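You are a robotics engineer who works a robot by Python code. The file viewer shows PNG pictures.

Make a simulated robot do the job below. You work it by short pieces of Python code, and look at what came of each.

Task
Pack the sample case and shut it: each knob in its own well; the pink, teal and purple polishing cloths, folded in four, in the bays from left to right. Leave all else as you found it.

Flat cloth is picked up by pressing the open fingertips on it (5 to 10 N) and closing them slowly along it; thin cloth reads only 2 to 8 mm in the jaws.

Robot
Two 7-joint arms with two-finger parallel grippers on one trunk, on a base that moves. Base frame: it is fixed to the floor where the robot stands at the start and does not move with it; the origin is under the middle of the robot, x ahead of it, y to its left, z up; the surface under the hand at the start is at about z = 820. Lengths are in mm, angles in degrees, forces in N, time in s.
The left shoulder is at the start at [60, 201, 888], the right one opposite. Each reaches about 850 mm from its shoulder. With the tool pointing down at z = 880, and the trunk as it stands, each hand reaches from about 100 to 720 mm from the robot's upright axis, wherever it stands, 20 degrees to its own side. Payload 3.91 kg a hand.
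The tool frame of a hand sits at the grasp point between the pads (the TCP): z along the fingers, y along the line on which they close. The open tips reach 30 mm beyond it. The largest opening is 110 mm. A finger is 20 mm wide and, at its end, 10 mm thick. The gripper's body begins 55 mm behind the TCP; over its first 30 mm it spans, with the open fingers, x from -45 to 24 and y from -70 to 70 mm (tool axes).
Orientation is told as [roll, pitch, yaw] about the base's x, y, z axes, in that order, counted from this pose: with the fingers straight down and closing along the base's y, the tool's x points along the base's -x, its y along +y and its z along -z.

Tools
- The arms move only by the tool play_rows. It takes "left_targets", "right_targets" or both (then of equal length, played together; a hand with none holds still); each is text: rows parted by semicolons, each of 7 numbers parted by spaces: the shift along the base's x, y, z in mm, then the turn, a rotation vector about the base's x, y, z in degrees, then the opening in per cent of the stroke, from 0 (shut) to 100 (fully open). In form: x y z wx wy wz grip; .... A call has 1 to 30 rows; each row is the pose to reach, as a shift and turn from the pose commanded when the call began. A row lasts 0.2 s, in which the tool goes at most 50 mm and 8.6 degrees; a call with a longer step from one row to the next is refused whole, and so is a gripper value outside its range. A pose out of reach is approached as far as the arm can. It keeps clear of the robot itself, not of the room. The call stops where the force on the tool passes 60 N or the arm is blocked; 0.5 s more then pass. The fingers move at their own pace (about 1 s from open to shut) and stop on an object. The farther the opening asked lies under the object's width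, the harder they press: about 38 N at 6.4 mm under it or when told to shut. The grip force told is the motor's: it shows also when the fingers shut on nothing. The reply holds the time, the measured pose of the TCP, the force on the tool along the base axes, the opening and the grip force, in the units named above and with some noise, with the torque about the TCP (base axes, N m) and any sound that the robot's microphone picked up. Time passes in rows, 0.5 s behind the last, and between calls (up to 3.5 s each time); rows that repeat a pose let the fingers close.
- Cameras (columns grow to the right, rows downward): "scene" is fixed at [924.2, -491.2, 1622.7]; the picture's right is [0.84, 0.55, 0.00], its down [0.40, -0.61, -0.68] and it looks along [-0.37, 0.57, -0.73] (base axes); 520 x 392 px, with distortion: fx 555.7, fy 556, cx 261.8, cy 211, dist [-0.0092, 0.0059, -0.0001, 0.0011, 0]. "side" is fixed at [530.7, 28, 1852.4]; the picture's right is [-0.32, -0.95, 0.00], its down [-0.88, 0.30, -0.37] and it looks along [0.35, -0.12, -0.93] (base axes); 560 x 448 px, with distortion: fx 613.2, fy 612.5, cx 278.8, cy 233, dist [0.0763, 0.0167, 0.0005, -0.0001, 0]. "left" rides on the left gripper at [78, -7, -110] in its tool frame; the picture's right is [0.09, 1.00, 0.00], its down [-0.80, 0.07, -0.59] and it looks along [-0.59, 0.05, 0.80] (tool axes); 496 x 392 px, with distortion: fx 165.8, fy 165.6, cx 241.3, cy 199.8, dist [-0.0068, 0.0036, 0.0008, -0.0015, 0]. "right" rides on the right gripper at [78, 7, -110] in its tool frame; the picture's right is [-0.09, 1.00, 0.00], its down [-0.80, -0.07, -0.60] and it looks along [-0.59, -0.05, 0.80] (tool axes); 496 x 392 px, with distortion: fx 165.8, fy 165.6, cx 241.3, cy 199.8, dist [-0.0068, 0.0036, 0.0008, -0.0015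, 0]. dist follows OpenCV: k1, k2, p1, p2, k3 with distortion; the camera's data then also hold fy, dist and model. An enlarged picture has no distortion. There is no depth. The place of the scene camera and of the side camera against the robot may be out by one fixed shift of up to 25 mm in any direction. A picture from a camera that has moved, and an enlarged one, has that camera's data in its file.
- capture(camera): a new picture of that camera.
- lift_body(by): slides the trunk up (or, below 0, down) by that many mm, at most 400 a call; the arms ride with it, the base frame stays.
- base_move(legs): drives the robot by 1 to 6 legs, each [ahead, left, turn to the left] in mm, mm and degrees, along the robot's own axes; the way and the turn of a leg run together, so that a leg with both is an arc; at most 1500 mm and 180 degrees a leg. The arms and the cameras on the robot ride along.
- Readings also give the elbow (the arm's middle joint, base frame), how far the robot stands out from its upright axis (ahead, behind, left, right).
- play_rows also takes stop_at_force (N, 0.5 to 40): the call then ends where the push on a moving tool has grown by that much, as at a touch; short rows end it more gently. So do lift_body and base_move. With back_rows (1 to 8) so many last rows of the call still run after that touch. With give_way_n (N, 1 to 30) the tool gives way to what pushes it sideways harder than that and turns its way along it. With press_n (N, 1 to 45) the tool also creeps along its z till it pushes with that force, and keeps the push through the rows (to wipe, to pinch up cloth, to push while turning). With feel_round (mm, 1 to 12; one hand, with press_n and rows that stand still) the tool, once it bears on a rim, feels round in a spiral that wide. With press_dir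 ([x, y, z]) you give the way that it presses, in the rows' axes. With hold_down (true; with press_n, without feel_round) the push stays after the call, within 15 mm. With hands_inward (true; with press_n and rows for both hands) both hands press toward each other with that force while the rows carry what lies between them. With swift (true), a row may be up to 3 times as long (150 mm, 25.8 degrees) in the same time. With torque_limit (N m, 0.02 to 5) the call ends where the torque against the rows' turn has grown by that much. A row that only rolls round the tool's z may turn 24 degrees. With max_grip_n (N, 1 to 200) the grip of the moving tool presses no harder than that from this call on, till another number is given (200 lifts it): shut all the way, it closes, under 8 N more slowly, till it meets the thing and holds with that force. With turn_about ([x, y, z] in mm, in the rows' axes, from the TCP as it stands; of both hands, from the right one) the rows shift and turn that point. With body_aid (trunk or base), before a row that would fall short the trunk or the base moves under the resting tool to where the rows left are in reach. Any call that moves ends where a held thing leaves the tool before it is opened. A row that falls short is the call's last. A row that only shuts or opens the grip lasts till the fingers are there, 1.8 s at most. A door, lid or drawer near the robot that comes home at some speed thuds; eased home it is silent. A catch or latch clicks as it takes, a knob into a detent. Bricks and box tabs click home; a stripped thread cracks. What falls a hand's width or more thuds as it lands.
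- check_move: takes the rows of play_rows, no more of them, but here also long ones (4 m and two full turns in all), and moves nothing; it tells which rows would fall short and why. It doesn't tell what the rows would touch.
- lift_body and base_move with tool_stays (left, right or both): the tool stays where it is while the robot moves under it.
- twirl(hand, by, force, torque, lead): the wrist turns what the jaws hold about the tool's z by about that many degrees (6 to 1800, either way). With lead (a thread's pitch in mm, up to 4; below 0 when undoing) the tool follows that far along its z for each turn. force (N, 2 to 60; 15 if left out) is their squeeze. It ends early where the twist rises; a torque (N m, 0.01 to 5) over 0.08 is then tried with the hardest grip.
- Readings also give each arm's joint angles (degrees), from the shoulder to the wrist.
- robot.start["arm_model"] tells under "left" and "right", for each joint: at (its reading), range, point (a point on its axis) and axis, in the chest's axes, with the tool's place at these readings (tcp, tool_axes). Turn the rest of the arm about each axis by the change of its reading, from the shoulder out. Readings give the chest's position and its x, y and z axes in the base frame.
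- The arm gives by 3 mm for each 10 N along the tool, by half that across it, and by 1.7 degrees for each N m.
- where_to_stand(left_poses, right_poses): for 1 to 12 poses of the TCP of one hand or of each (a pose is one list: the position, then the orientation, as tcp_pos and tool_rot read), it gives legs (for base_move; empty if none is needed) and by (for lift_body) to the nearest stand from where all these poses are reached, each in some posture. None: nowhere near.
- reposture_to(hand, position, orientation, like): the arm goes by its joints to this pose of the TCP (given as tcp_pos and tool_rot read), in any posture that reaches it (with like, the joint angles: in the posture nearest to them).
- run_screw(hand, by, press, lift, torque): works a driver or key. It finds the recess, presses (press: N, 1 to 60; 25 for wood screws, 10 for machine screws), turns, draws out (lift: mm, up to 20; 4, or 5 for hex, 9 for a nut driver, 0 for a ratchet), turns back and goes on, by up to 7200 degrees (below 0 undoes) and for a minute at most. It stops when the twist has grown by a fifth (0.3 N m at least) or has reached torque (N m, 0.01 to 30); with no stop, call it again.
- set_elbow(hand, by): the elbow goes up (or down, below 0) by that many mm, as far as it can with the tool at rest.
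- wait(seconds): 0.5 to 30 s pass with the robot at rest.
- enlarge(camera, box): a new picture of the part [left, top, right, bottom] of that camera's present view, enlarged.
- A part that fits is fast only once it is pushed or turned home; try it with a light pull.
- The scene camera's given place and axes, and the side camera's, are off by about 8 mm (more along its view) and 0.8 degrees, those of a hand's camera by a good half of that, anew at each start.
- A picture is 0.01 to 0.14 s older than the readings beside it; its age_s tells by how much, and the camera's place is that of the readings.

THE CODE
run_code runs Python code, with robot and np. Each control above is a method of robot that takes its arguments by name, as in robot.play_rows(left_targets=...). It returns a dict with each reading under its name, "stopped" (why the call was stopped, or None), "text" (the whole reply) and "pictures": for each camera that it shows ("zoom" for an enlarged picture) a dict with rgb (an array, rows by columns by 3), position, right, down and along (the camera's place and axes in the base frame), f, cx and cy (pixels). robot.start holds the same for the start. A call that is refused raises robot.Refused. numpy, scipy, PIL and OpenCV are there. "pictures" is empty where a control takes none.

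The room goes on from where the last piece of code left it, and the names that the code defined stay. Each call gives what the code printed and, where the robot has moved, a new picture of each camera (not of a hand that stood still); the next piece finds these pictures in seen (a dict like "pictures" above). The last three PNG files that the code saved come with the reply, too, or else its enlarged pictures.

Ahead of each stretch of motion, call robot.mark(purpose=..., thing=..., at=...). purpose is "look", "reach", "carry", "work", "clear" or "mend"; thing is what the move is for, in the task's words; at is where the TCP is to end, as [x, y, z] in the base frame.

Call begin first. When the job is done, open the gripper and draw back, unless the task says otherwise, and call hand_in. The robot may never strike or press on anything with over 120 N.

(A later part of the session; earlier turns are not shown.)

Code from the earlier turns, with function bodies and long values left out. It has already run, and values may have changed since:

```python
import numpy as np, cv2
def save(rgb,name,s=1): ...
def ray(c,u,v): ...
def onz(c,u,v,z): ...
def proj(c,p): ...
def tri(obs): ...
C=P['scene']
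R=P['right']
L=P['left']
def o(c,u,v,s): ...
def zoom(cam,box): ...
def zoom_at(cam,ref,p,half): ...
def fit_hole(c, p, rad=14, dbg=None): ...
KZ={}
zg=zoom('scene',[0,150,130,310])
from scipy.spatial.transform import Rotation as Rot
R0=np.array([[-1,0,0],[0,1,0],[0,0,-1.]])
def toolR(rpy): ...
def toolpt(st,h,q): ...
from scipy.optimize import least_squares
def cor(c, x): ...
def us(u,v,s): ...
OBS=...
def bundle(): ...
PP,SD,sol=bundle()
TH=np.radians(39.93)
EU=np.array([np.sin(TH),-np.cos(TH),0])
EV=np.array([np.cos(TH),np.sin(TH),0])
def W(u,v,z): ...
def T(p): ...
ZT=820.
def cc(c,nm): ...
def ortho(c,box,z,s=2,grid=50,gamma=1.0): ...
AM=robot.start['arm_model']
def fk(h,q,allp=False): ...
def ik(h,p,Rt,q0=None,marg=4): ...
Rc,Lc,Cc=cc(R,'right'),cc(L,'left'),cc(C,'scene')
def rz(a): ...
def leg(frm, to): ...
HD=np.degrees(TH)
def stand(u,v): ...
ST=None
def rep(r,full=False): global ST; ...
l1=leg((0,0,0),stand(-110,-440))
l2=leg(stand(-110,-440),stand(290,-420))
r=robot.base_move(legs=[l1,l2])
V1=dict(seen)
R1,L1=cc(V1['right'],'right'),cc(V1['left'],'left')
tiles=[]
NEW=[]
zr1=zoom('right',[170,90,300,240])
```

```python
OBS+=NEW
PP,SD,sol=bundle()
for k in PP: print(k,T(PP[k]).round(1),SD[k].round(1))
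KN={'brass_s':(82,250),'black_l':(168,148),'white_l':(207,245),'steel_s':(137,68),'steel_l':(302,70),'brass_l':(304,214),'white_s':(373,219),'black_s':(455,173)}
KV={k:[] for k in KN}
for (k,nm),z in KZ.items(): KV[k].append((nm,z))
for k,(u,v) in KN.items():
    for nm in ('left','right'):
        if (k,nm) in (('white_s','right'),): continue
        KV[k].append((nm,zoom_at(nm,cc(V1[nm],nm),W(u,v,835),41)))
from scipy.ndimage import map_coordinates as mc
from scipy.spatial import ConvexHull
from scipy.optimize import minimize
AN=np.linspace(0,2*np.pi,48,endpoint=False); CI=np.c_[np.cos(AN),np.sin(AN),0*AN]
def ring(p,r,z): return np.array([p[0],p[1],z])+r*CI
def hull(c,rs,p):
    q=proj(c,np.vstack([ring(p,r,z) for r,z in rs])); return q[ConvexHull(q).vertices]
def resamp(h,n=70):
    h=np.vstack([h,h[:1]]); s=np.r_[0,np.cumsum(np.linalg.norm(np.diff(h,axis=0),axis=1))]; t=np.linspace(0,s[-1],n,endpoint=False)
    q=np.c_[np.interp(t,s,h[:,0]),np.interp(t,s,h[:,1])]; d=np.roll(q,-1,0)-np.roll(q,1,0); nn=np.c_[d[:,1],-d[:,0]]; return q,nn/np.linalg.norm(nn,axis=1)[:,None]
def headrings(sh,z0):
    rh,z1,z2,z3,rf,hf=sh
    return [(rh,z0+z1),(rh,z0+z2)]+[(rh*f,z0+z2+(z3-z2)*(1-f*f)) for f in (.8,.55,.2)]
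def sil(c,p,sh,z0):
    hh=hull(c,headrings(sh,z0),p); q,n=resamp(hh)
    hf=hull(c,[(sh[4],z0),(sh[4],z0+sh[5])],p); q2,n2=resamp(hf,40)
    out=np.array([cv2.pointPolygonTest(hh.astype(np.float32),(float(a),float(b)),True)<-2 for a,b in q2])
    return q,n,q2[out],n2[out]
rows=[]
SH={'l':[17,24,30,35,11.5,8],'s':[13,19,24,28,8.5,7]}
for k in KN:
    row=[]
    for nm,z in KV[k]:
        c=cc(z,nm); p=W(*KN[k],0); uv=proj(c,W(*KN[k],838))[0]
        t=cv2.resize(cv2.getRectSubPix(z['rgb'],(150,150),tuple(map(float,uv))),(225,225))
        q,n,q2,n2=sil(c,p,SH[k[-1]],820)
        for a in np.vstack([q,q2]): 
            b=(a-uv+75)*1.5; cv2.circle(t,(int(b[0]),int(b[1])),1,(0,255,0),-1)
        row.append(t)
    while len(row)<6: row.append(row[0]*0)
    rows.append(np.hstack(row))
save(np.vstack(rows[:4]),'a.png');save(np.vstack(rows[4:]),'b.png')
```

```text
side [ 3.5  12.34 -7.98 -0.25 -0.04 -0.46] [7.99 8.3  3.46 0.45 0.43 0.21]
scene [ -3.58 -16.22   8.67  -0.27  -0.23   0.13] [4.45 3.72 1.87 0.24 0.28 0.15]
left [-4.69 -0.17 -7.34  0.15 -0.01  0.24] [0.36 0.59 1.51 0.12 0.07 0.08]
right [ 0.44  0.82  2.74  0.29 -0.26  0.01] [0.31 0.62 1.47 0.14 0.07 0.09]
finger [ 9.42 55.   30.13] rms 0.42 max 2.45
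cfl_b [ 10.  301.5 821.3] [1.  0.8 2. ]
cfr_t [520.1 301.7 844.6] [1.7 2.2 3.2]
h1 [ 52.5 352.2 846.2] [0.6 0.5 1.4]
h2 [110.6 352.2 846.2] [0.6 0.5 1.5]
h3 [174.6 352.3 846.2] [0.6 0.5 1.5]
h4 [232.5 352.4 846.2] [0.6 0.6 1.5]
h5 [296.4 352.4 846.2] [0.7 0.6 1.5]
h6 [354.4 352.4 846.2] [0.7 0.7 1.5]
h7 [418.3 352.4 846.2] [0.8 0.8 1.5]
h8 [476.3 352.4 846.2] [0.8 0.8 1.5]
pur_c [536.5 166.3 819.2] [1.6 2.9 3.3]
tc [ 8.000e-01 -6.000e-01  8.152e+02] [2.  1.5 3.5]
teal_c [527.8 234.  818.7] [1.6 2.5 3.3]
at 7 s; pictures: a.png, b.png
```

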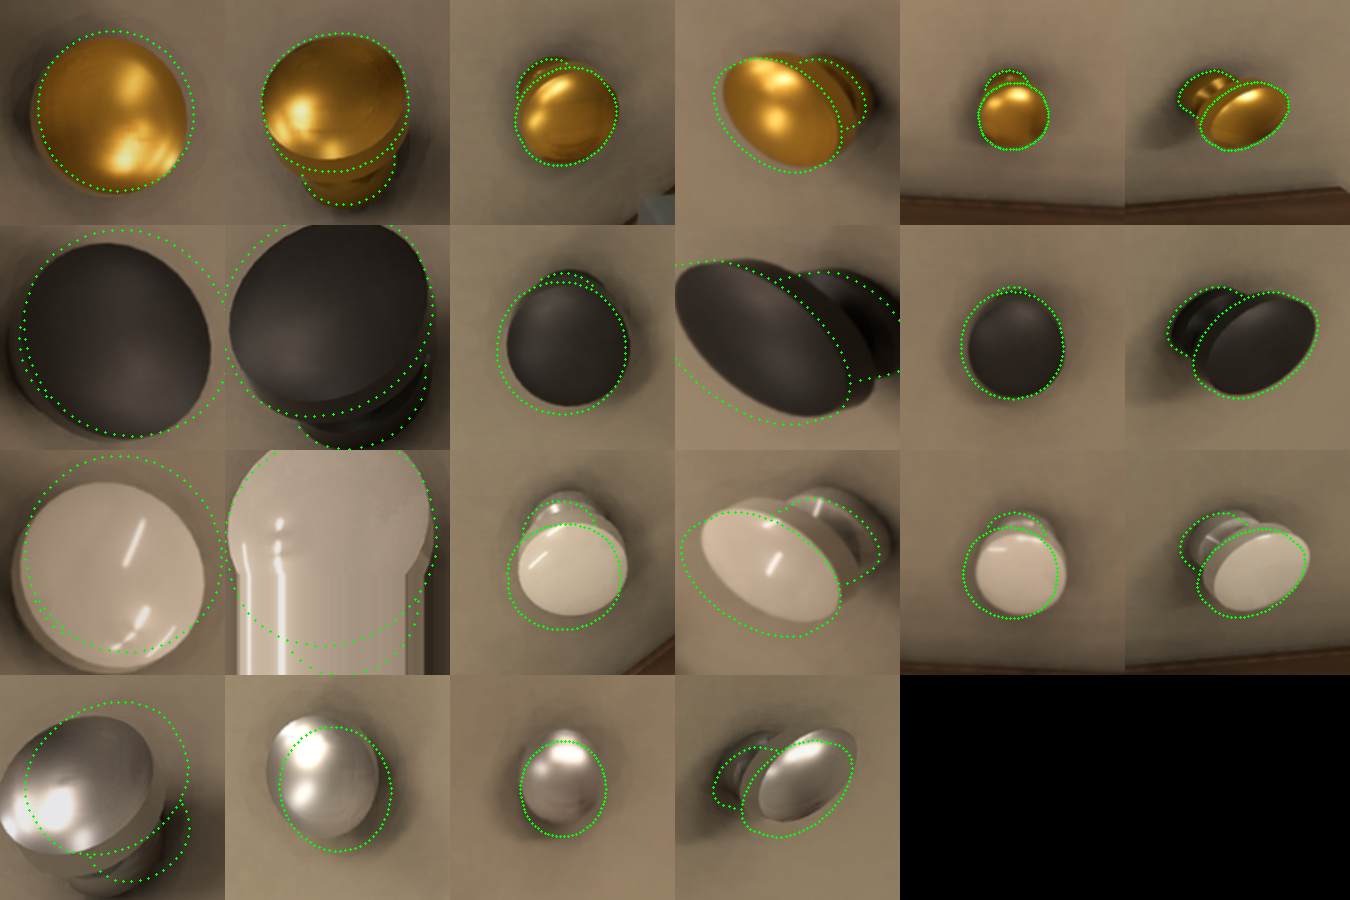

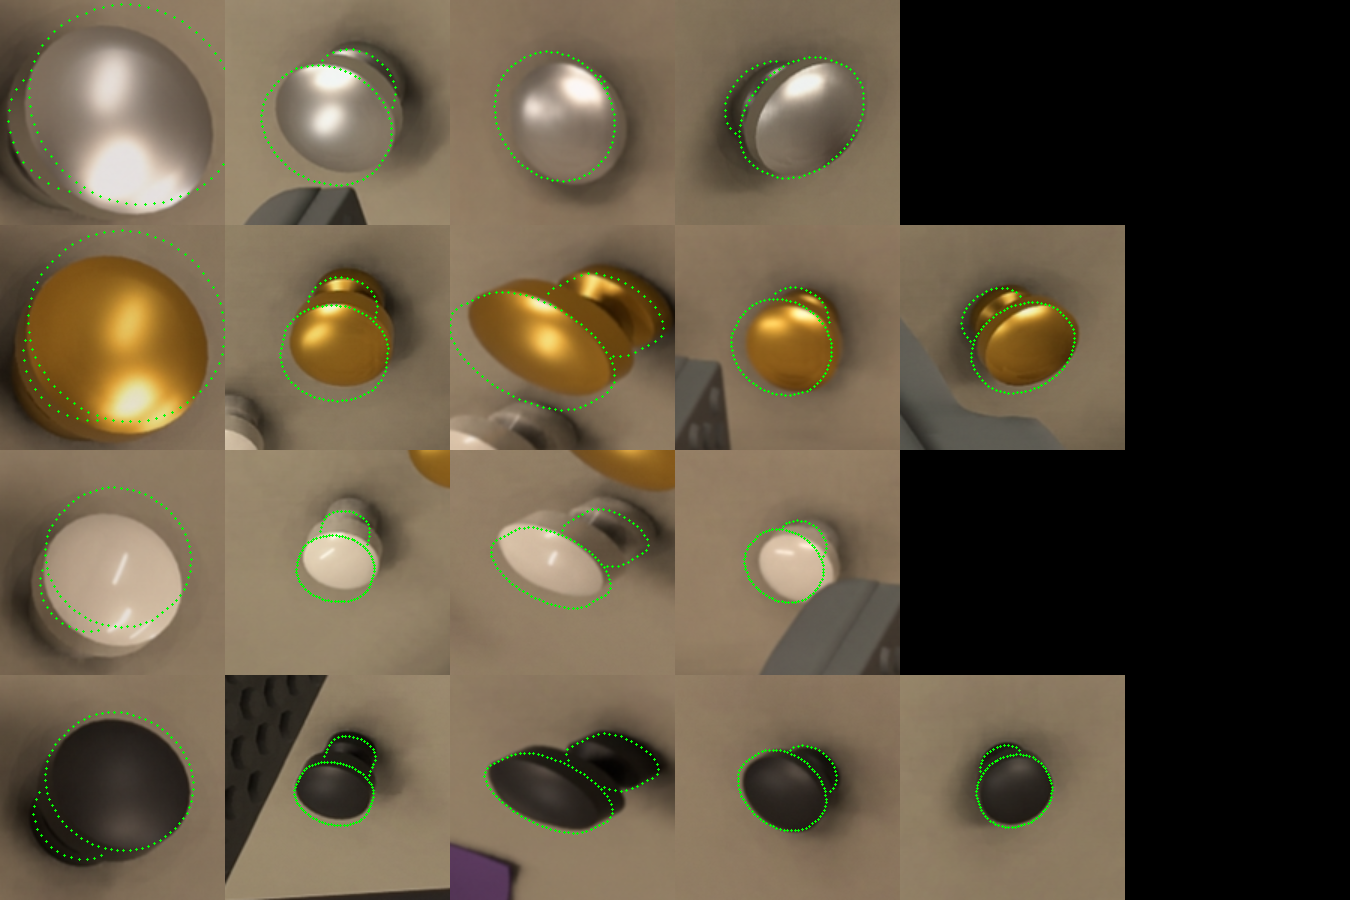

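```python
def prep(z,sg): 
    return cv2.GaussianBlur(np.sqrt(z['rgb'].astype(np.float32)/255),(0,0),sg)
def edge(im,q,n,d):
    a=q+n*d;b=q-n*d
    g=np.stack([mc(im[...,j],[a[:,1],a[:,0]],order=1,mode='nearest')-mc(im[...,j],[b[:,1],b[:,0]],order=1,mode='nearest') for j in range(3)],1)
    return np.tanh(np.linalg.norm(g,axis=1)/0.15)
def kscore(views,uv,sh,z0,d):
    s=0
    for c,im in views:
        q,n,q2,n2=sil(c,W(uv[0],uv[1],0),sh,z0)
        s+=edge(im,q,n,d).mean()
        if len(q2)>3: s+=edge(im,q2,n2,d).sum()/80
    return s/len(views)
SH={'l':[16,21,29,34,11,7],'s':[12.5,17,23,28,8.5,6]}
KF={}
for k in KN:
    vs=[(cc(z,nm),z) for nm,z in KV[k] if not(k=='white_l' and nm=='scene')]
    views=[(c,prep(z,2)) for c,z in vs]
    best=max(((kscore(views,(KN[k][0]+a,KN[k][1]+b),SH[k[-1]],820,3),a,b) for a in range(-6,7,1) for b in range(-6,7,1)))
    KF[k]=np.array([KN[k][0]+best[1],KN[k][1]+best[2]],float)
    KV[k+'_v']=[(c,prep(z,1.2)) for c,z in vs]
for it in range(2):
    for sz in 'ls':
        ks=[k for k in KN if k[-1]==sz]
        x0=np.r_[SH[sz],820.]
        f=lambda x:-sum(kscore(KV[k+'_v'],KF[k],x[:6],x[6],2) for k in ks)
        s=minimize(f,x0,method='Nelder-Mead',options=dict(initial_simplex=np.vstack([x0,x0+np.eye(7)*1.0]),maxfev=200,xatol=.05,fatol=1e-4))
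        SH[sz]=s.x[:6].copy(); SH[sz][[1,2,3]]+=s.x[6]-820; print(sz,s.x.round(1),s.fun)
        for k in ks:
            s2=minimize(lambda x:-kscore(KV[k+'_v'],x,s.x[:6],s.x[6],2),KF[k],method='Nelder-Mead',options=dict(initial_simplex=KF[k]+np.array([[0,0],[.8,0],[0,.8]]),xatol=.03,fatol=1e-4)); KF[k]=s2.x
print({k:v.round(1) for k,v in KF.items()})
rows=[]
for k in KN:
    row=[]
    for nm,z in KV[k]:
        c=cc(z,nm); p=W(*KF[k],0); uv=proj(c,W(*KF[k],838))[0]
        t=cv2.resize(cv2.getRectSubPix(z['rgb'],(150,150),tuple(map(float,uv))),(225,225))
        q,n,q2,n2=sil(c,p,SH[k[-1]],820)
        for a in np.vstack([q,q2]): 
            b=(a-uv+75)*1.5; cv2.circle(t,(int(b[0]),int(b[1])),1,(0,255,0),-1)
        row.append(t)
    while len(row)<6: row.append(row[0]*0)
    rows.append(np.hstack(row))
save(np.vstack(rows[:4]),'a.png');save(np.vstack(rows[4:]),'b.png')
# well depth
z=[x for x in OBS if x[0]=='h3' and x[1]=='scene'][0][2]; c=cc(z,'scene'); uv=proj(c,PP['h3'])[0]
t=cv2.resize(cv2.getRectSubPix(z['rgb'],(140,140),tuple(map(float,uv))),(700,700),interpolation=cv2.INTER_CUBIC); t=np.clip((t/255.)**.6*255,0,255).astype(np.uint8)
for d,col in ((0,(255,255,255)),(8,(255,0,0)),(12,(0,255,0)),(16,(0,100,255))):
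    for a in proj(c,ring(PP['h3'],12.5,PP['h3'][2]-d)): b=(a-uv+70)*5; cv2.circle(t,(int(b[0]),int(b[1])),2,col,-1)
save(t,'c.png')
```

```text
l [ 16.2  20.8  29.2  36.4  12.    3.9 818.4] -3.1286516189575195
s [ 12.6  17.2  25.8  31.5   8.1  -0.  817.4] -3.1387734413146973
l [ 16.1  19.2  27.8  35.2  12.3   4.1 819.5] -3.3896851539611816
s [1.260e+01 1.740e+01 2.580e+01 3.190e+01 8.300e+00 2.000e-01 8.171e+02] -3.4365880489349365
{'brass_s': array([ 81.2, 250.1]), 'black_l': array([166.5, 148.7]), 'white_l': array([202.9, 245. ]), 'steel_s': array([137.6,  64.3]), 'steel_l': array([298.6,  71.2]), 'brass_l': array([300.2, 213.9]), 'white_s': array([367.9, 218.1]), 'black_s': array([454.3, 172.8])}
at 7 s; pictures: a.png, b.png, c.png
```

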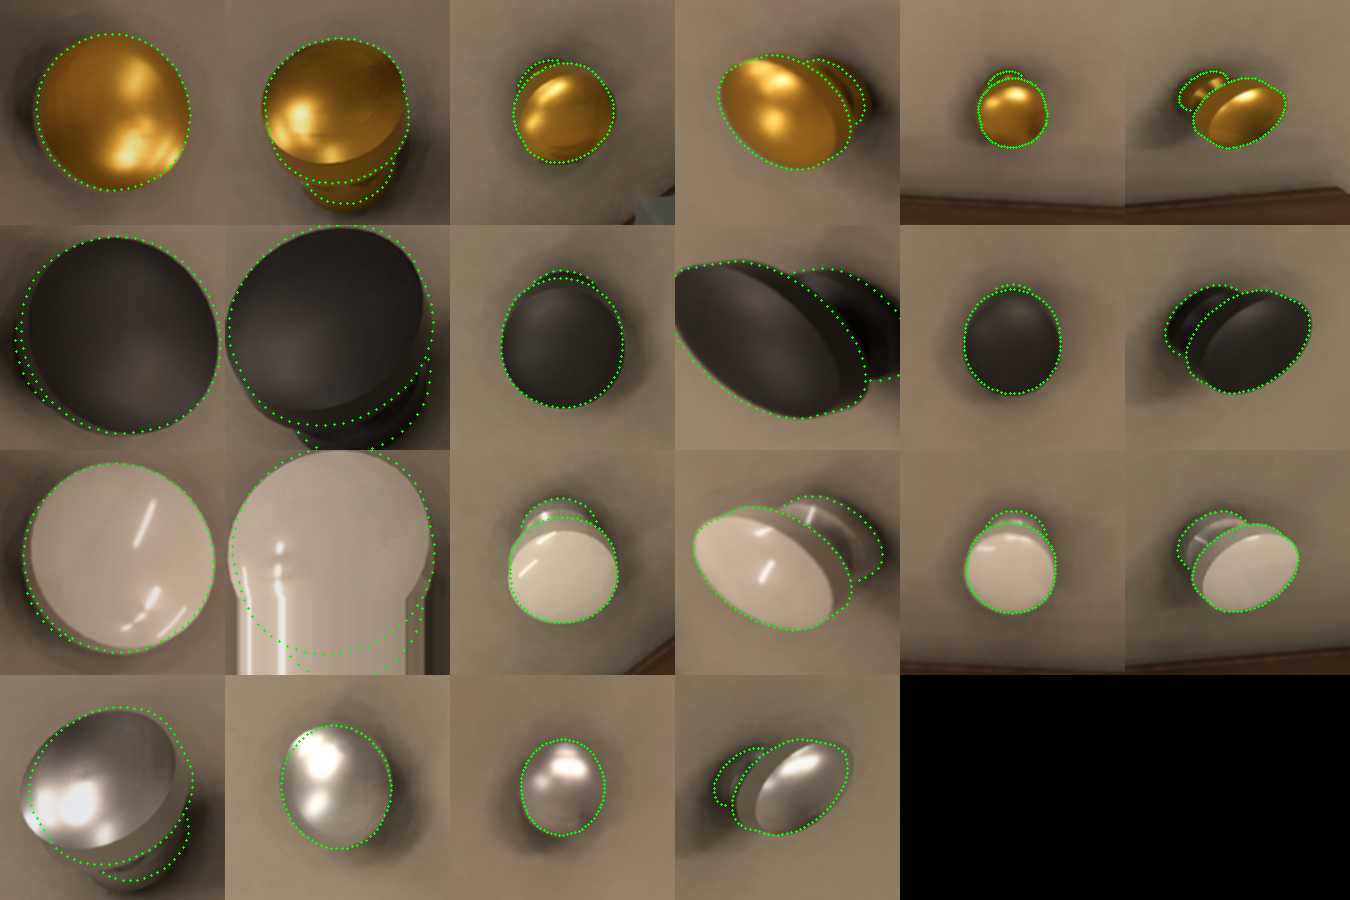

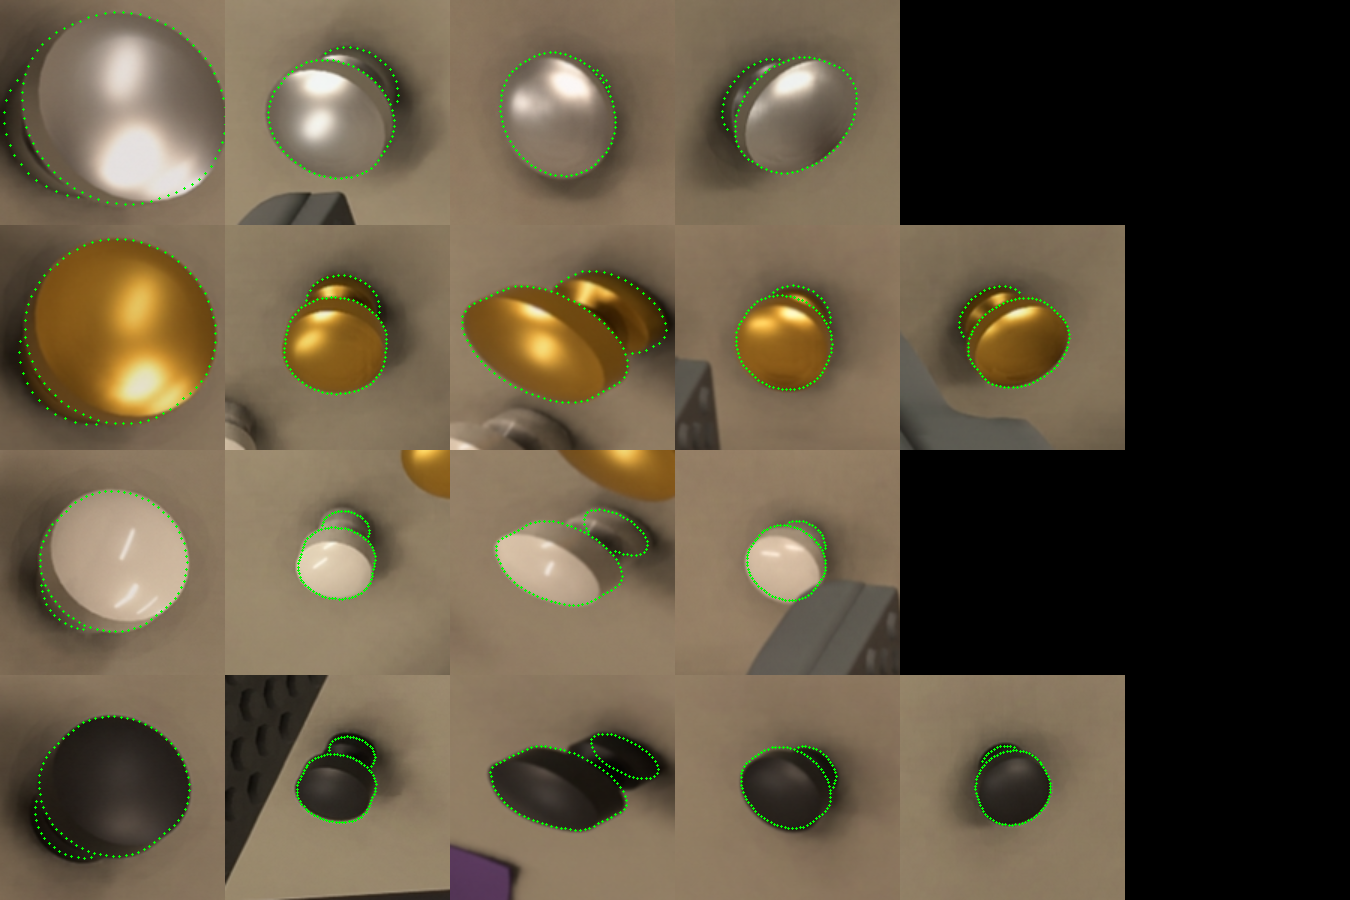

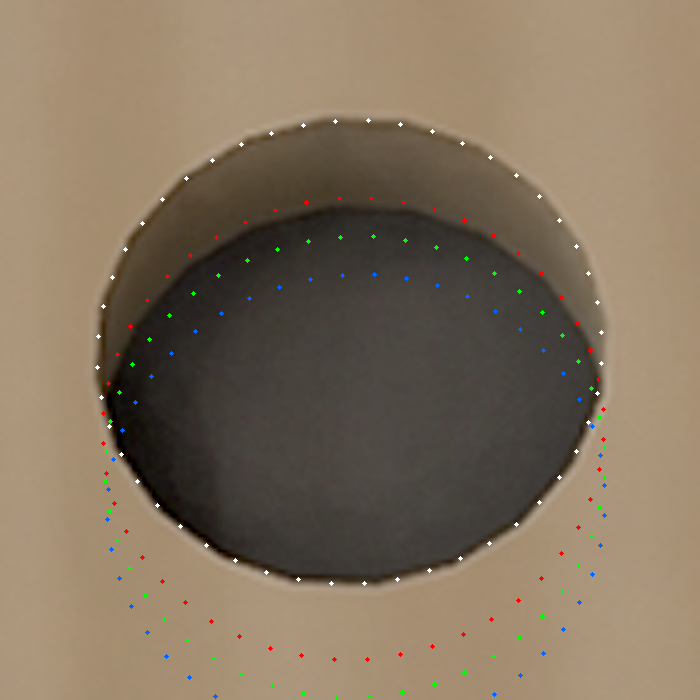

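```python
def RT(yaw=0,pitch=0,roll=0):
    # tool orientation relative to table axes: yaw about z first, then pitch (+ = fingers point away from robot), then roll (+ = fingers point to the right)
    return Rot.from_rotvec(EV*np.radians(-roll)).as_matrix()@Rot.from_rotvec(EU*np.radians(pitch)).as_matrix()@rz(HD+yaw)@R0
print((RT(0,30)[:,2]@EV).round(2),(RT(0,0,30)[:,2]@EU).round(2))
GR={'left':100.,'right':100.}
def cur(h): return np.array(ST[h+'_tcp_pos'],float),toolR(ST[h+'_tool_rot'])
def plan(wps,smooth=True):
    # wps: list of dict(left=(T pos,R,grip mm), right=..., v=mm per row, n=min rows); None keeps the value
    hs=[h for h in('left','right') if any(h in w for w in wps)]
    K={h:[(*cur(h),GR[h])] for h in hs}; tt=[0.]
    for w in wps:
        d=w.get('n',0.01)
        for h in hs:
            p,Rm,g=K[h][-1]
            if h in w:
                a,b,c=w[h]; p2=p if a is None else W(*a); R2=Rm if b is None else b; g2=g if c is None else min(100,c/1.1)
            else: p2,R2,g2=p,Rm,g
            K[h].append((p2,R2,g2))
            d=max(d,np.linalg.norm(p2-p)/w.get('v',42),np.degrees(Rot.from_matrix(R2@Rm.T).magnitude())/w.get('w',7.5))
        tt.append(tt[-1]+d)
    n=int(np.ceil(tt[-1]-1e-6)); ts=np.arange(0,n+1)*tt[-1]/n; out={}
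    from scipy.spatial.transform import Slerp
    for h in hs:
        Pp=np.array([k[0] for k in K[h]]); pos=np.stack([np.interp(ts,tt,Pp[:,j]) for j in range(3)],1)-Pp[0]
        rv=(Slerp(tt,Rot.from_matrix([k[1] for k in K[h]]))(np.clip(ts,0,tt[-1]))*Rot.from_matrix(K[h][0][1]).inv()).as_rotvec(degrees=True)
        X=np.c_[pos,rv,np.interp(ts,tt,[k[2] for k in K[h]])]
        if smooth:
            Y=np.vstack([X[:1],X[:1],X,X[-1:],X[-1:]]); X=(.25*Y[:-2]+.5*Y[1:-1]+.25*Y[2:])[1:]
        else: X=X[1:]
        out[h]=X
    return out
def txt(X): return '; '.join(' '.join('%.2f'%a for a in r) for r in X)
def addgrip(pl,g,n=1):
    for h in pl:
        row=pl[h][-1].copy()
        if h in g: row[6]=min(100,g[h]/1.1)
        pl[h]=np.vstack([pl[h]]+[row]*n)
    return pl
def chk(pl):
    kw={}
    for h,X in pl.items():
        idx=np.unique(np.linspace(0,len(X)-1,min(30,len(X))).round().astype(int)); kw[h+'_targets']=txt(X[idx])
    t=robot.check_move(**kw)['text']; return t
def play(pl,quiet=False,**kw):
    n=len(next(iter(pl.values()))); i=0; base={h:np.zeros(7) for h in pl}
    nch=int(np.ceil(n/30)); sz=int(np.ceil(n/nch))
    while i<n:
        a={}
        for h,X in pl.items():
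            Y=X[i:i+sz].copy(); Y[:,:3]-=base[h][:3]
            Y[:,3:6]=(Rot.from_rotvec(Y[:,3:6],degrees=True)*Rot.from_rotvec(base[h][3:6],degrees=True).inv()).as_rotvec(degrees=True)
            Y[:,6]=np.clip(Y[:,6],0,100); a[h+'_targets']=txt(Y); base[h]=X[min(i+sz,n)-1]; GR[h]=float(Y[-1,6])
        r=robot.play_rows(**a,**kw); i+=sz
        global ST; ST={**ST,**r}
        if r['stopped']: break
    if not quiet or r['stopped']: rep(ST)
    ex=[l for l in r['text'].split('\n') if not l.startswith(('left_','right_','t:','trunk','robot x','stands','chest'))]
    if ex: print('  >>',' | '.join(ex))
    return ST
def drive(u,v,**kw):
    global ST
    r=robot.base_move(legs=[leg(ST['robot x, y, heading'],stand(u,v))],**kw); rep({**ST,**r})
    print(' base',T([*r['robot x, y, heading'][:2],0]).round(),r['robot x, y, heading'][2]); return ST
robot.mark(purpose='reach',thing='knobs (stand in front of the case)',at=W(150,225,1222).tolist())
drive(290,-262)
RD=RT()
k='black_l'
pl=plan([dict(left=((*KF[k],915),RD,56)),dict(left=((*KF[k],870),RD,56),v=18)])
print(len(pl['left']),chk(pl))
for u in (52,232): print(chk(plan([dict(left=((u,352,930),RD,56)),dict(left=((u,352,875),RD,56))])))
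print(chk(plan([dict(left=((454,173,930),RD,56)),dict(left=((454,173,866),RD,56))])))
```

```text
0.5 0.5
t=8.8 stop=None
 left T=[ 150.7  229.2 1223.3] rot=[-0.1, 0.1, 39.9] F=[0.5, 0.5, -0.2] w=110.1 g=0.1
 right T=[ 552.4  183.3 1230.2] rot=[0.0, 0.2, 39.8] F=[-0.1, -0.2, -0.3] w=110.1 g=0.0
 base [ 290. -258.    0.] 39.8
13 every row is in reach
every row is in reach
every row is in reach
every row is in reach
at 9 s; pictures: scene, right, left, side
```

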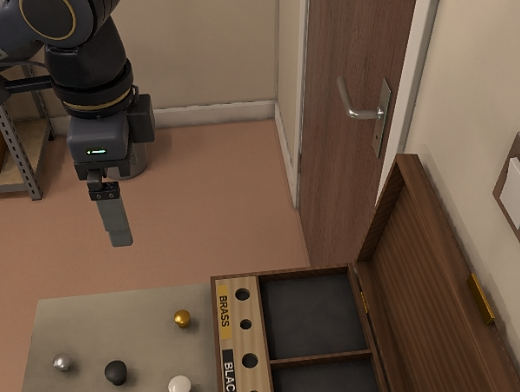

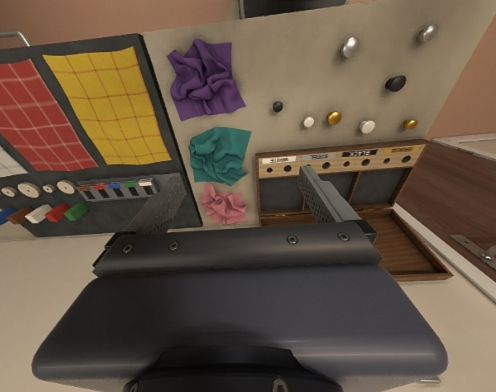

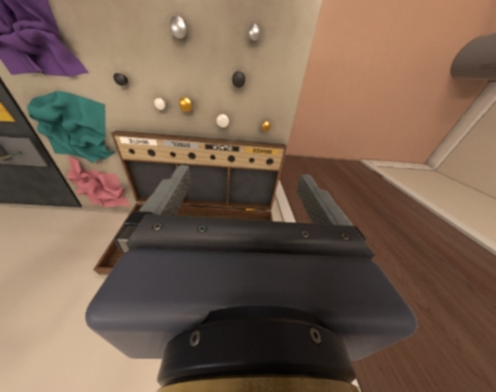

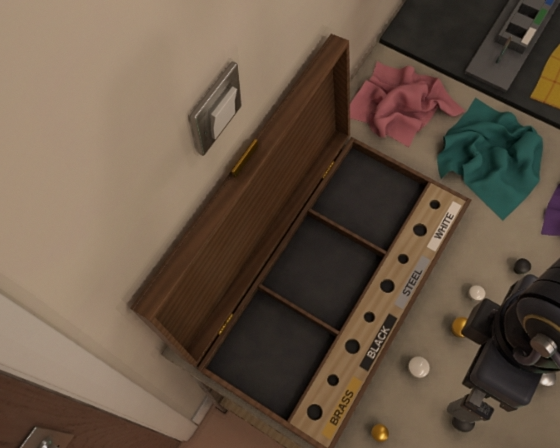

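```python
V2=dict(seen); ST2=ST
def holeobs(nm,ref,ids,add=True):
    for i in ids:
        k='h%d'%(i+1); p=PP[k]; u,v=proj(cc(ref,nm),p)[0]
        if not(10<u<486 and 10<v<225): continue
        z=zoom_at(nm,cc(ref,nm),p,41)
        try: uv,pp,rr,e=fit_hole(cc(z,nm),p,12.5 if i%2==0 else 9.5)
        except Exception: continue
        if e<0.12 and abs(rr-(12.5 if i%2==0 else 9.5))<0.4:
            print(k,nm,(T(pp)-T(p)).round(1),round(rr,2),round(e,2))
            if add: OBS.append((k,nm,z,uv[0],uv[1],1.5))
for nm in ('left','right'): holeobs(nm,V2[nm],range(8))
CZ={'pinkR':zoom('right',[183,170,265,235]),'tealR':zoom('right',[175,118,270,193]),'purR':zoom('right',[150,32,265,123]),'pinkL':zoom('left',[58,148,142,215]),'pinkS':zoom('side',[345,55,470,155]),'tealS':zoom('side',[420,95,560,220])}
PP,SD,sol=bundle()
for k in PP: print(k,T(PP[k]).round(1))
k='black_l'
robot.mark(purpose='reach',thing='large black knob',at=W(*KF[k],870).tolist())
play(plan([dict(left=((*KF[k],915),RD,56)),dict(left=((*KF[k],870),RD,56),v=18)]))
z=zoom('left',[190,140,300,230]); c=cc(z,'left'); t=z['rgb'].copy()
q,n,q2,n2=sil(c,W(*KF[k],0),SH['l'],820)
for a in np.vstack([q,q2]): cv2.circle(t,(int(a[0]),int(a[1])),1,(0,255,0),-1)
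save(t,'a.png',2)
```

```text
h1 left [ 2.8 -1.3  0. ] 12.32 0.06
h2 left [ 2.5 -1.   0. ] 9.38 0.05
h3 left [ 2.4 -1.   0. ] 12.34 0.06
h4 left [ 2.3 -0.8  0. ] 9.37 0.05
h5 left [ 2.2 -0.5  0. ] 12.35 0.07
h6 left [ 2.2 -0.3  0. ] 9.4 0.05
h7 left [ 2.2 -0.2  0. ] 12.39 0.07
h8 left [2.4 0.1 0. ] 9.41 0.05
h1 right [-2.4  3.   0. ] 12.58 0.04
h2 right [-2.1  2.9  0. ] 9.58 0.05
h3 right [-1.5  2.7  0. ] 12.56 0.05
h4 right [-1.1  2.5  0. ] 9.56 0.05
h5 right [-0.8  2.4  0. ] 12.54 0.05
h7 right [-0.3  2.2  0. ] 12.55 0.04
h8 right [-0.1  2.1  0. ] 9.53 0.05
side [ 2.81 11.75 -8.85 -0.23 -0.06 -0.49] [7.92 7.98 3.33 0.43 0.42 0.2 ]
scene [ -3.31 -19.5    7.06  -0.48  -0.21  -0.03] [4.38 3.72 1.78 0.23 0.28 0.14]
left [-4.93 -0.79 -7.01 -0.05  0.08  0.32] [0.34 0.55 1.45 0.1  0.06 0.07]
right [ 0.84  0.51  2.53  0.18 -0.37 -0.2 ] [0.31 0.58 1.42 0.11 0.07 0.08]
finger [ 9.44 54.98 30.1 ] rms 0.69 max 2.34
cfl_b [ 10.6 302.4 818.9]
cfr_t [521.6 302.9 843.4]
h1 [ 52.9 353.2 845.6]
h2 [110.9 353.3 845.7]
h3 [175.  353.4 845.7]
h4 [233.1 353.6 845.7]
h5 [297.1 353.6 845.7]
h6 [355.2 353.5 845.7]
h7 [419.2 353.7 845.7]
h8 [477.3 353.8 845.7]
pur_c [538.7 167.  817. ]
tc [  1.3  -1.  813. ]
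teal_c [529.6 235.  817. ]
t=12.2 stop=None
 left T=[166.9 147.7 869.4] rot=[0.1, -0.1, 39.8] F=[-0.3, 0.9, -0.8] w=56.1 g=0.1
 right T=[ 552.7  182.1 1230.3] rot=[0.0, 0.1, 39.8] F=[0.6, 0.5, 0.2] w=110.1 g=0.0
  >> left joints allow a turn about the tool's z of: [230.0, -210.0]
at 12 s; pictures: scene, left, side, a.png
```

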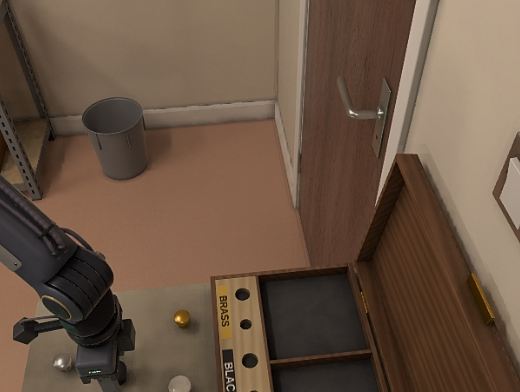

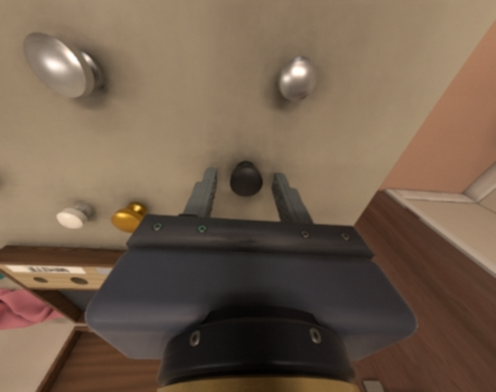

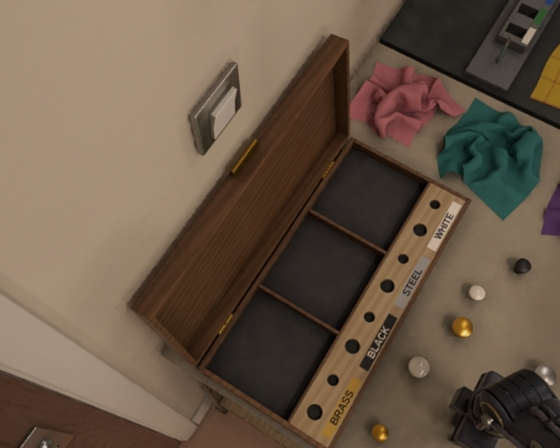

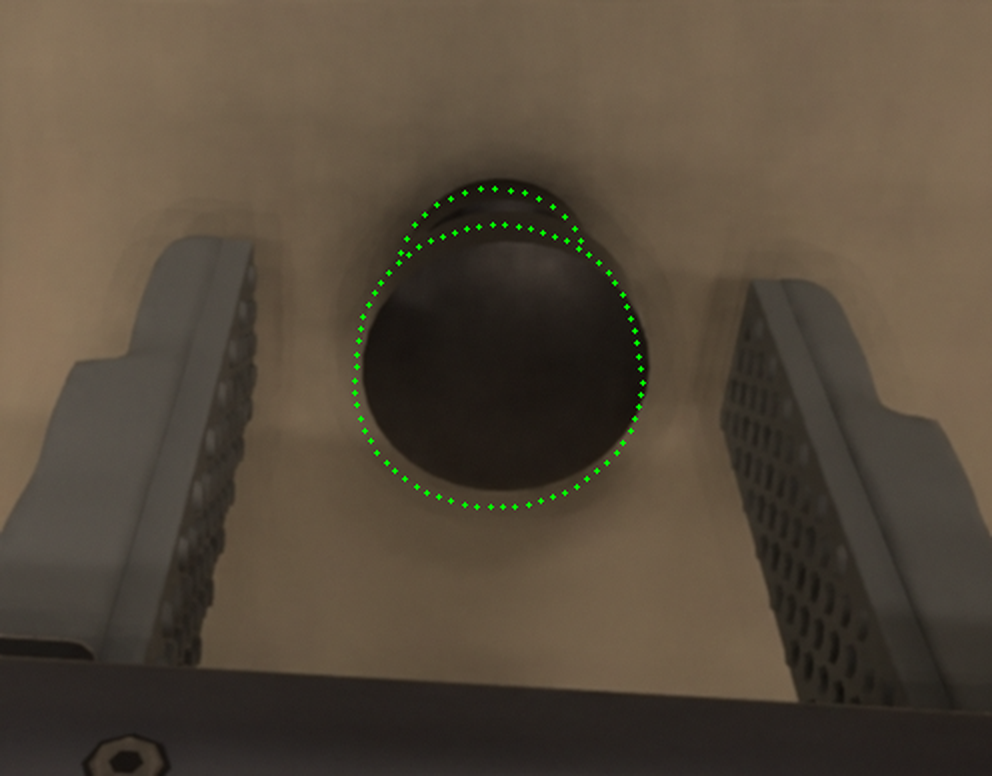

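```python
WU=[52.5,110.6,174.6,232.5,296.4,354.4,418.3,476.3]; WV=352.3
def grip(h,w,n=1,**kw):
    hs=[h] if isinstance(h,str) else h
    return play({a:np.array([[0,0,0,0,0,0,min(100,w/1.1)]]*n,float) for a in hs},**kw)
grip('left',0,max_grip_n=25)
g0=T(ST['left_tcp_pos']); zk0=zoom('left',[190,140,300,230])
robot.mark(purpose='carry',thing='large black knob',at=W(175,351.3,887).tolist())
play(plan([dict(left=((g0[0],g0[1]+5,935),RD,None),v=30),dict(left=((175,351.3,935),RD,None)),dict(left=((175,351.3,903),RD,None),v=16)]))
zk1=zoom('left',[190,140,300,230]); zs=zoom_at('scene',cc(C,'scene'),W(175,352,860),43)
save(zk1['rgb'],'a.png',2); save(zs['rgb'],'b.png',2)
```

```text
t=14.0 stop=None
 left T=[166.8 146.9 871.3] rot=[0.2, 0.2, 39.8] F=[-0.1, 1.8, 1.7] w=31.6 g=22.0
 right T=[ 552.7  182.  1230.3] rot=[0.0, 0.1, 39.8] F=[0.9, -0.4, -0.5] w=110.1 g=0.1
  >> left joints allow a turn about the tool's z of: [230.0, -210.0]
t=16.7 stop=None
 left T=[174.4 351.  901.4] rot=[0.1, -0.3, 39.8] F=[0.8, 0.5, -1.8] w=31.6 g=22.0
 right T=[ 552.9  182.1 1230.3] rot=[0.1, 0.1, 39.8] F=[-0.5, 0.5, 0.8] w=110.1 g=0.0
  >> left joints allow a turn about the tool's z of: [200.0, -180.0]
at 17 s; pictures: scene, left, side, a.png, b.png
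```

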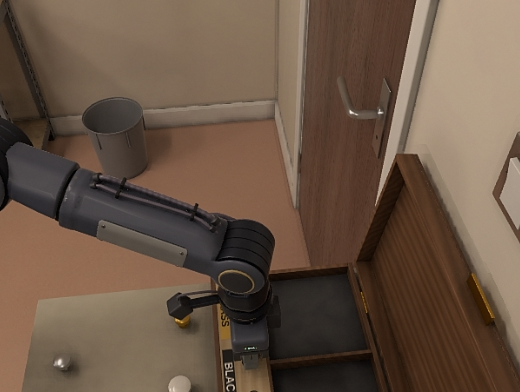

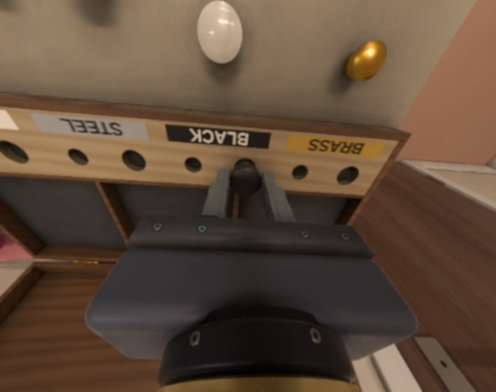

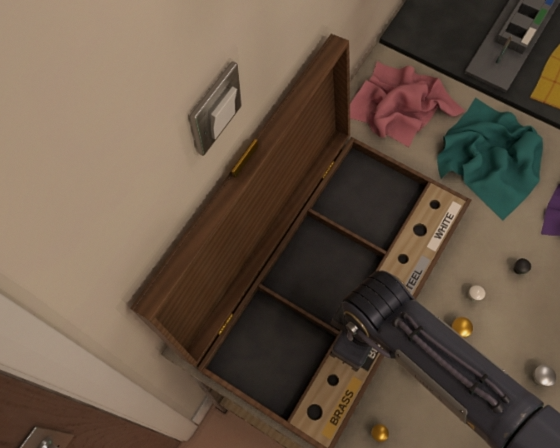

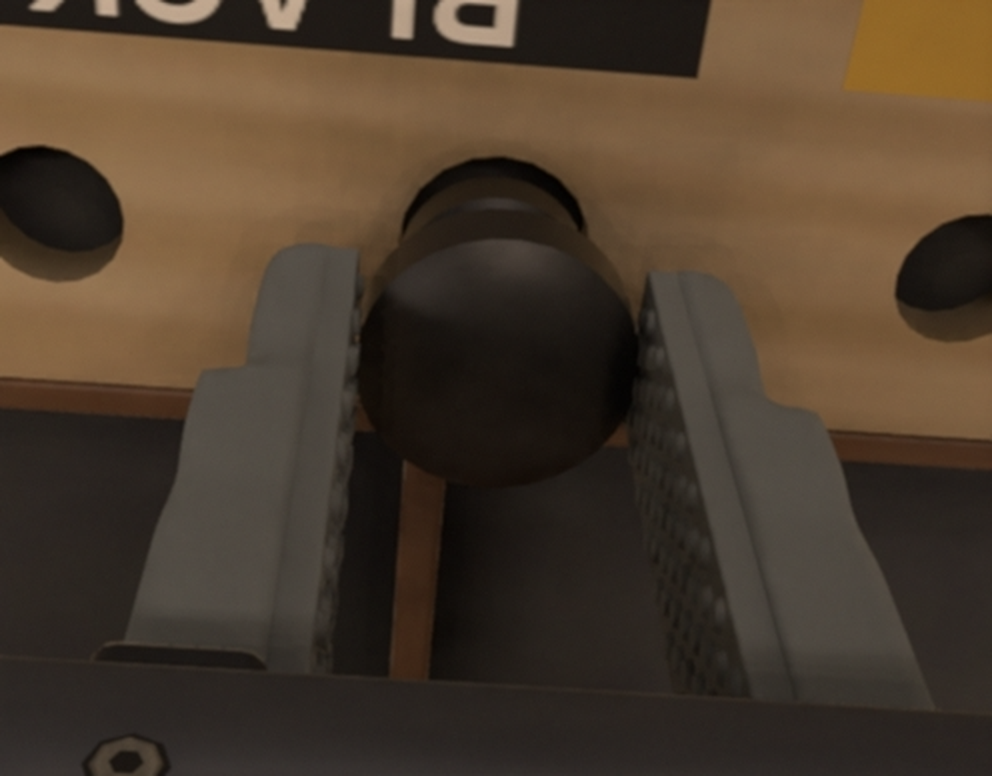

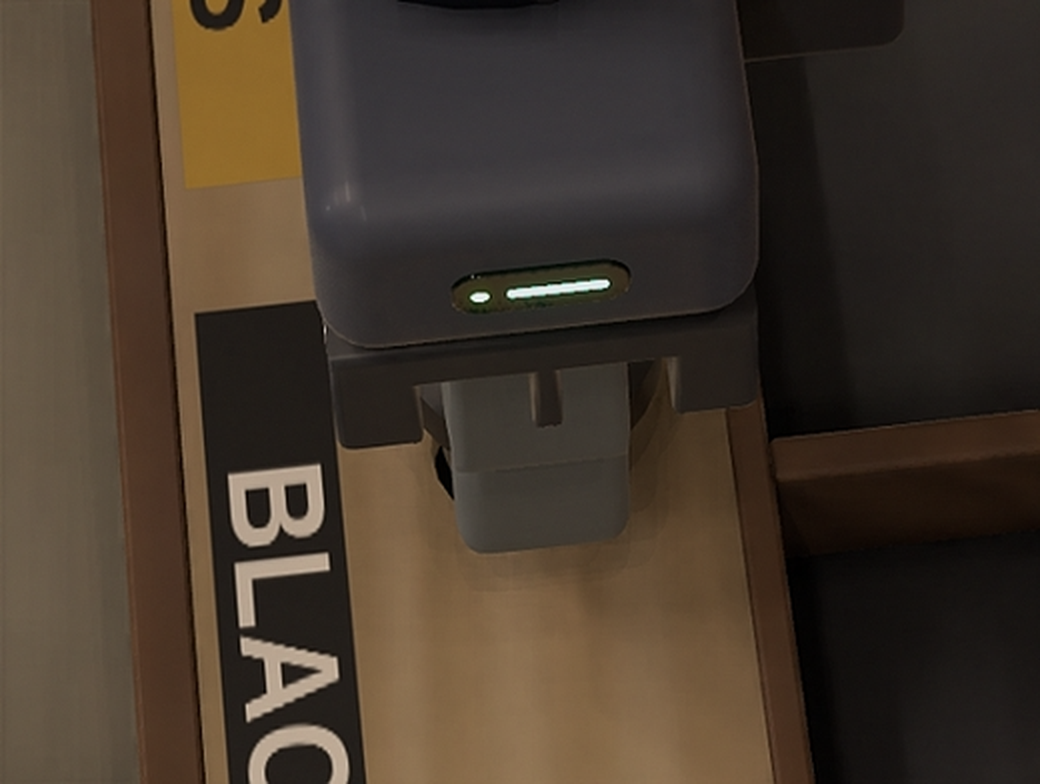

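```python
holeobs('left',seen['left'],[0,1,3,4,5])
def down(h,dz,f=4,step=4.,du=0,dv=0,**kw):
    n=int(np.ceil(abs(dz)/step)); hs=[h] if isinstance(h,str) else h
    return play({a:np.array([[*(EU*du+EV*dv)[:2],-dz*(i+1)/n,0,0,0,GR[a]] for i in range(n)]) for a in hs},stop_at_force=f,**kw)
down('left',26,4,3,dv=0.3,du=0.2)
z=zoom('left',[190,140,300,230]); save(z['rgb'],'a.png',2)
```

```text
h1 left [ 1.4 -1.5  0. ] 12.37 0.04
h2 left [ 0.6 -1.6  0. ] 9.43 0.02
h4 left [-1.1 -1.7  0. ] 9.44 0.03
h5 left [-1.9 -1.7  0. ] 12.38 0.03
h6 left [-2.6 -1.4  0. ] 9.46 0.03
t=17.9 stop=stopped in row 4 (left hand): the force on the tool changed by as much as was asked; the commanded pose now lies on the row's line, as far along as the tool got
 left T=[175.5 351.6 898.7] rot=[0.2, -0.3, 39.8] F=[-1.6, 0.9, 0.2] w=31.6 g=21.8
 right T=[ 552.7  182.1 1230.3] rot=[0.0, 0.1, 39.8] F=[0.1, 0.9, 0.3] w=110.1 g=0.2
  >> left joints allow a turn about the tool's z of: [200.0, -180.0] | stopped in row 4 (left hand): the force on the tool changed by as much as was asked; the commanded pose now lies on the row's line, as far along as the tool got
at 18 s; pictures: scene, left, side, a.png
```

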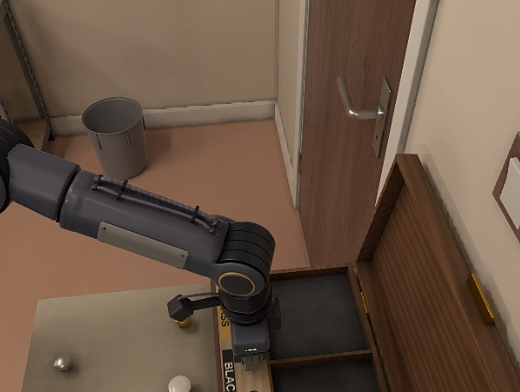

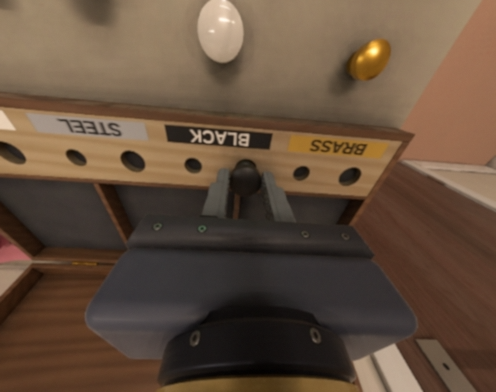

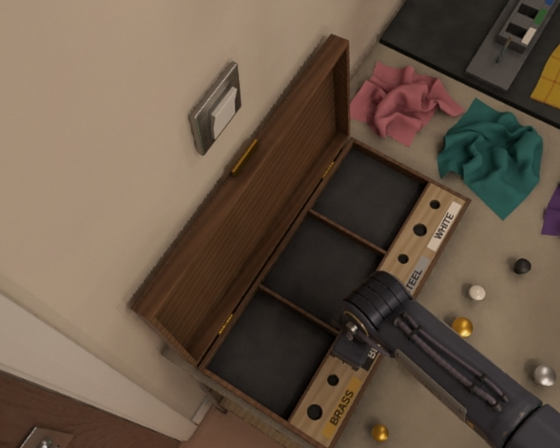

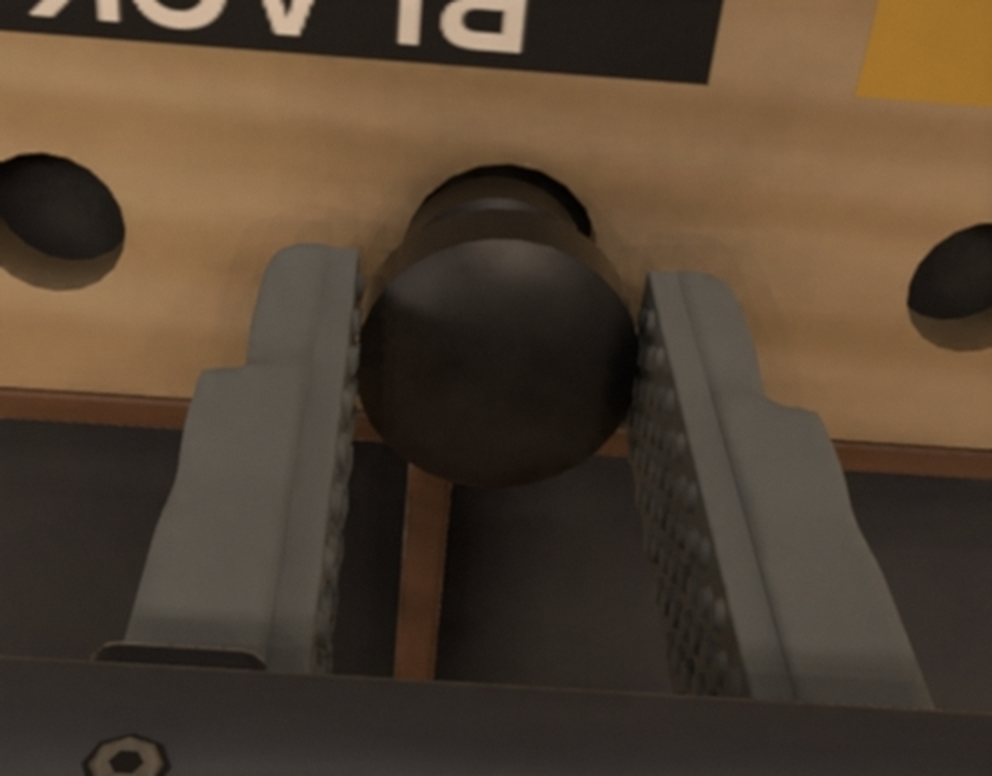

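```python
X=[[*(EU*-1.2+EV*-0.9)[:2],0.5,0,0,0,0]]+[[*(EU*-1.2+EV*-0.9)[:2],-2.5*(i+1),0,0,0,0] for i in range(9)]
play({'left':np.array(X,float)},stop_at_force=5)
z=zoom('left',[190,140,300,230]); save(z['rgb'],'a.png',2)
```

```text
t=19.7 stop=stopped in row 7 (left hand): the force on the tool changed by as much as was asked; the commanded pose now lies on the row's line, as far along as the tool got
 left T=[174.9 351.  891.4] rot=[0.1, -0.4, 39.7] F=[0.2, 1.0, -0.8] w=31.6 g=21.8
 right T=[ 552.9  182.2 1230.2] rot=[0.1, 0.1, 39.8] F=[0.6, -0.6, 0.5] w=110.1 g=0.0
  >> left joints allow a turn about the tool's z of: [200.0, -180.0] | stopped in row 7 (left hand): the force on the tool changed by as much as was asked; the commanded pose now lies on the row's line, as far along as the tool got
at 20 s; pictures: scene, left, side, a.png
```

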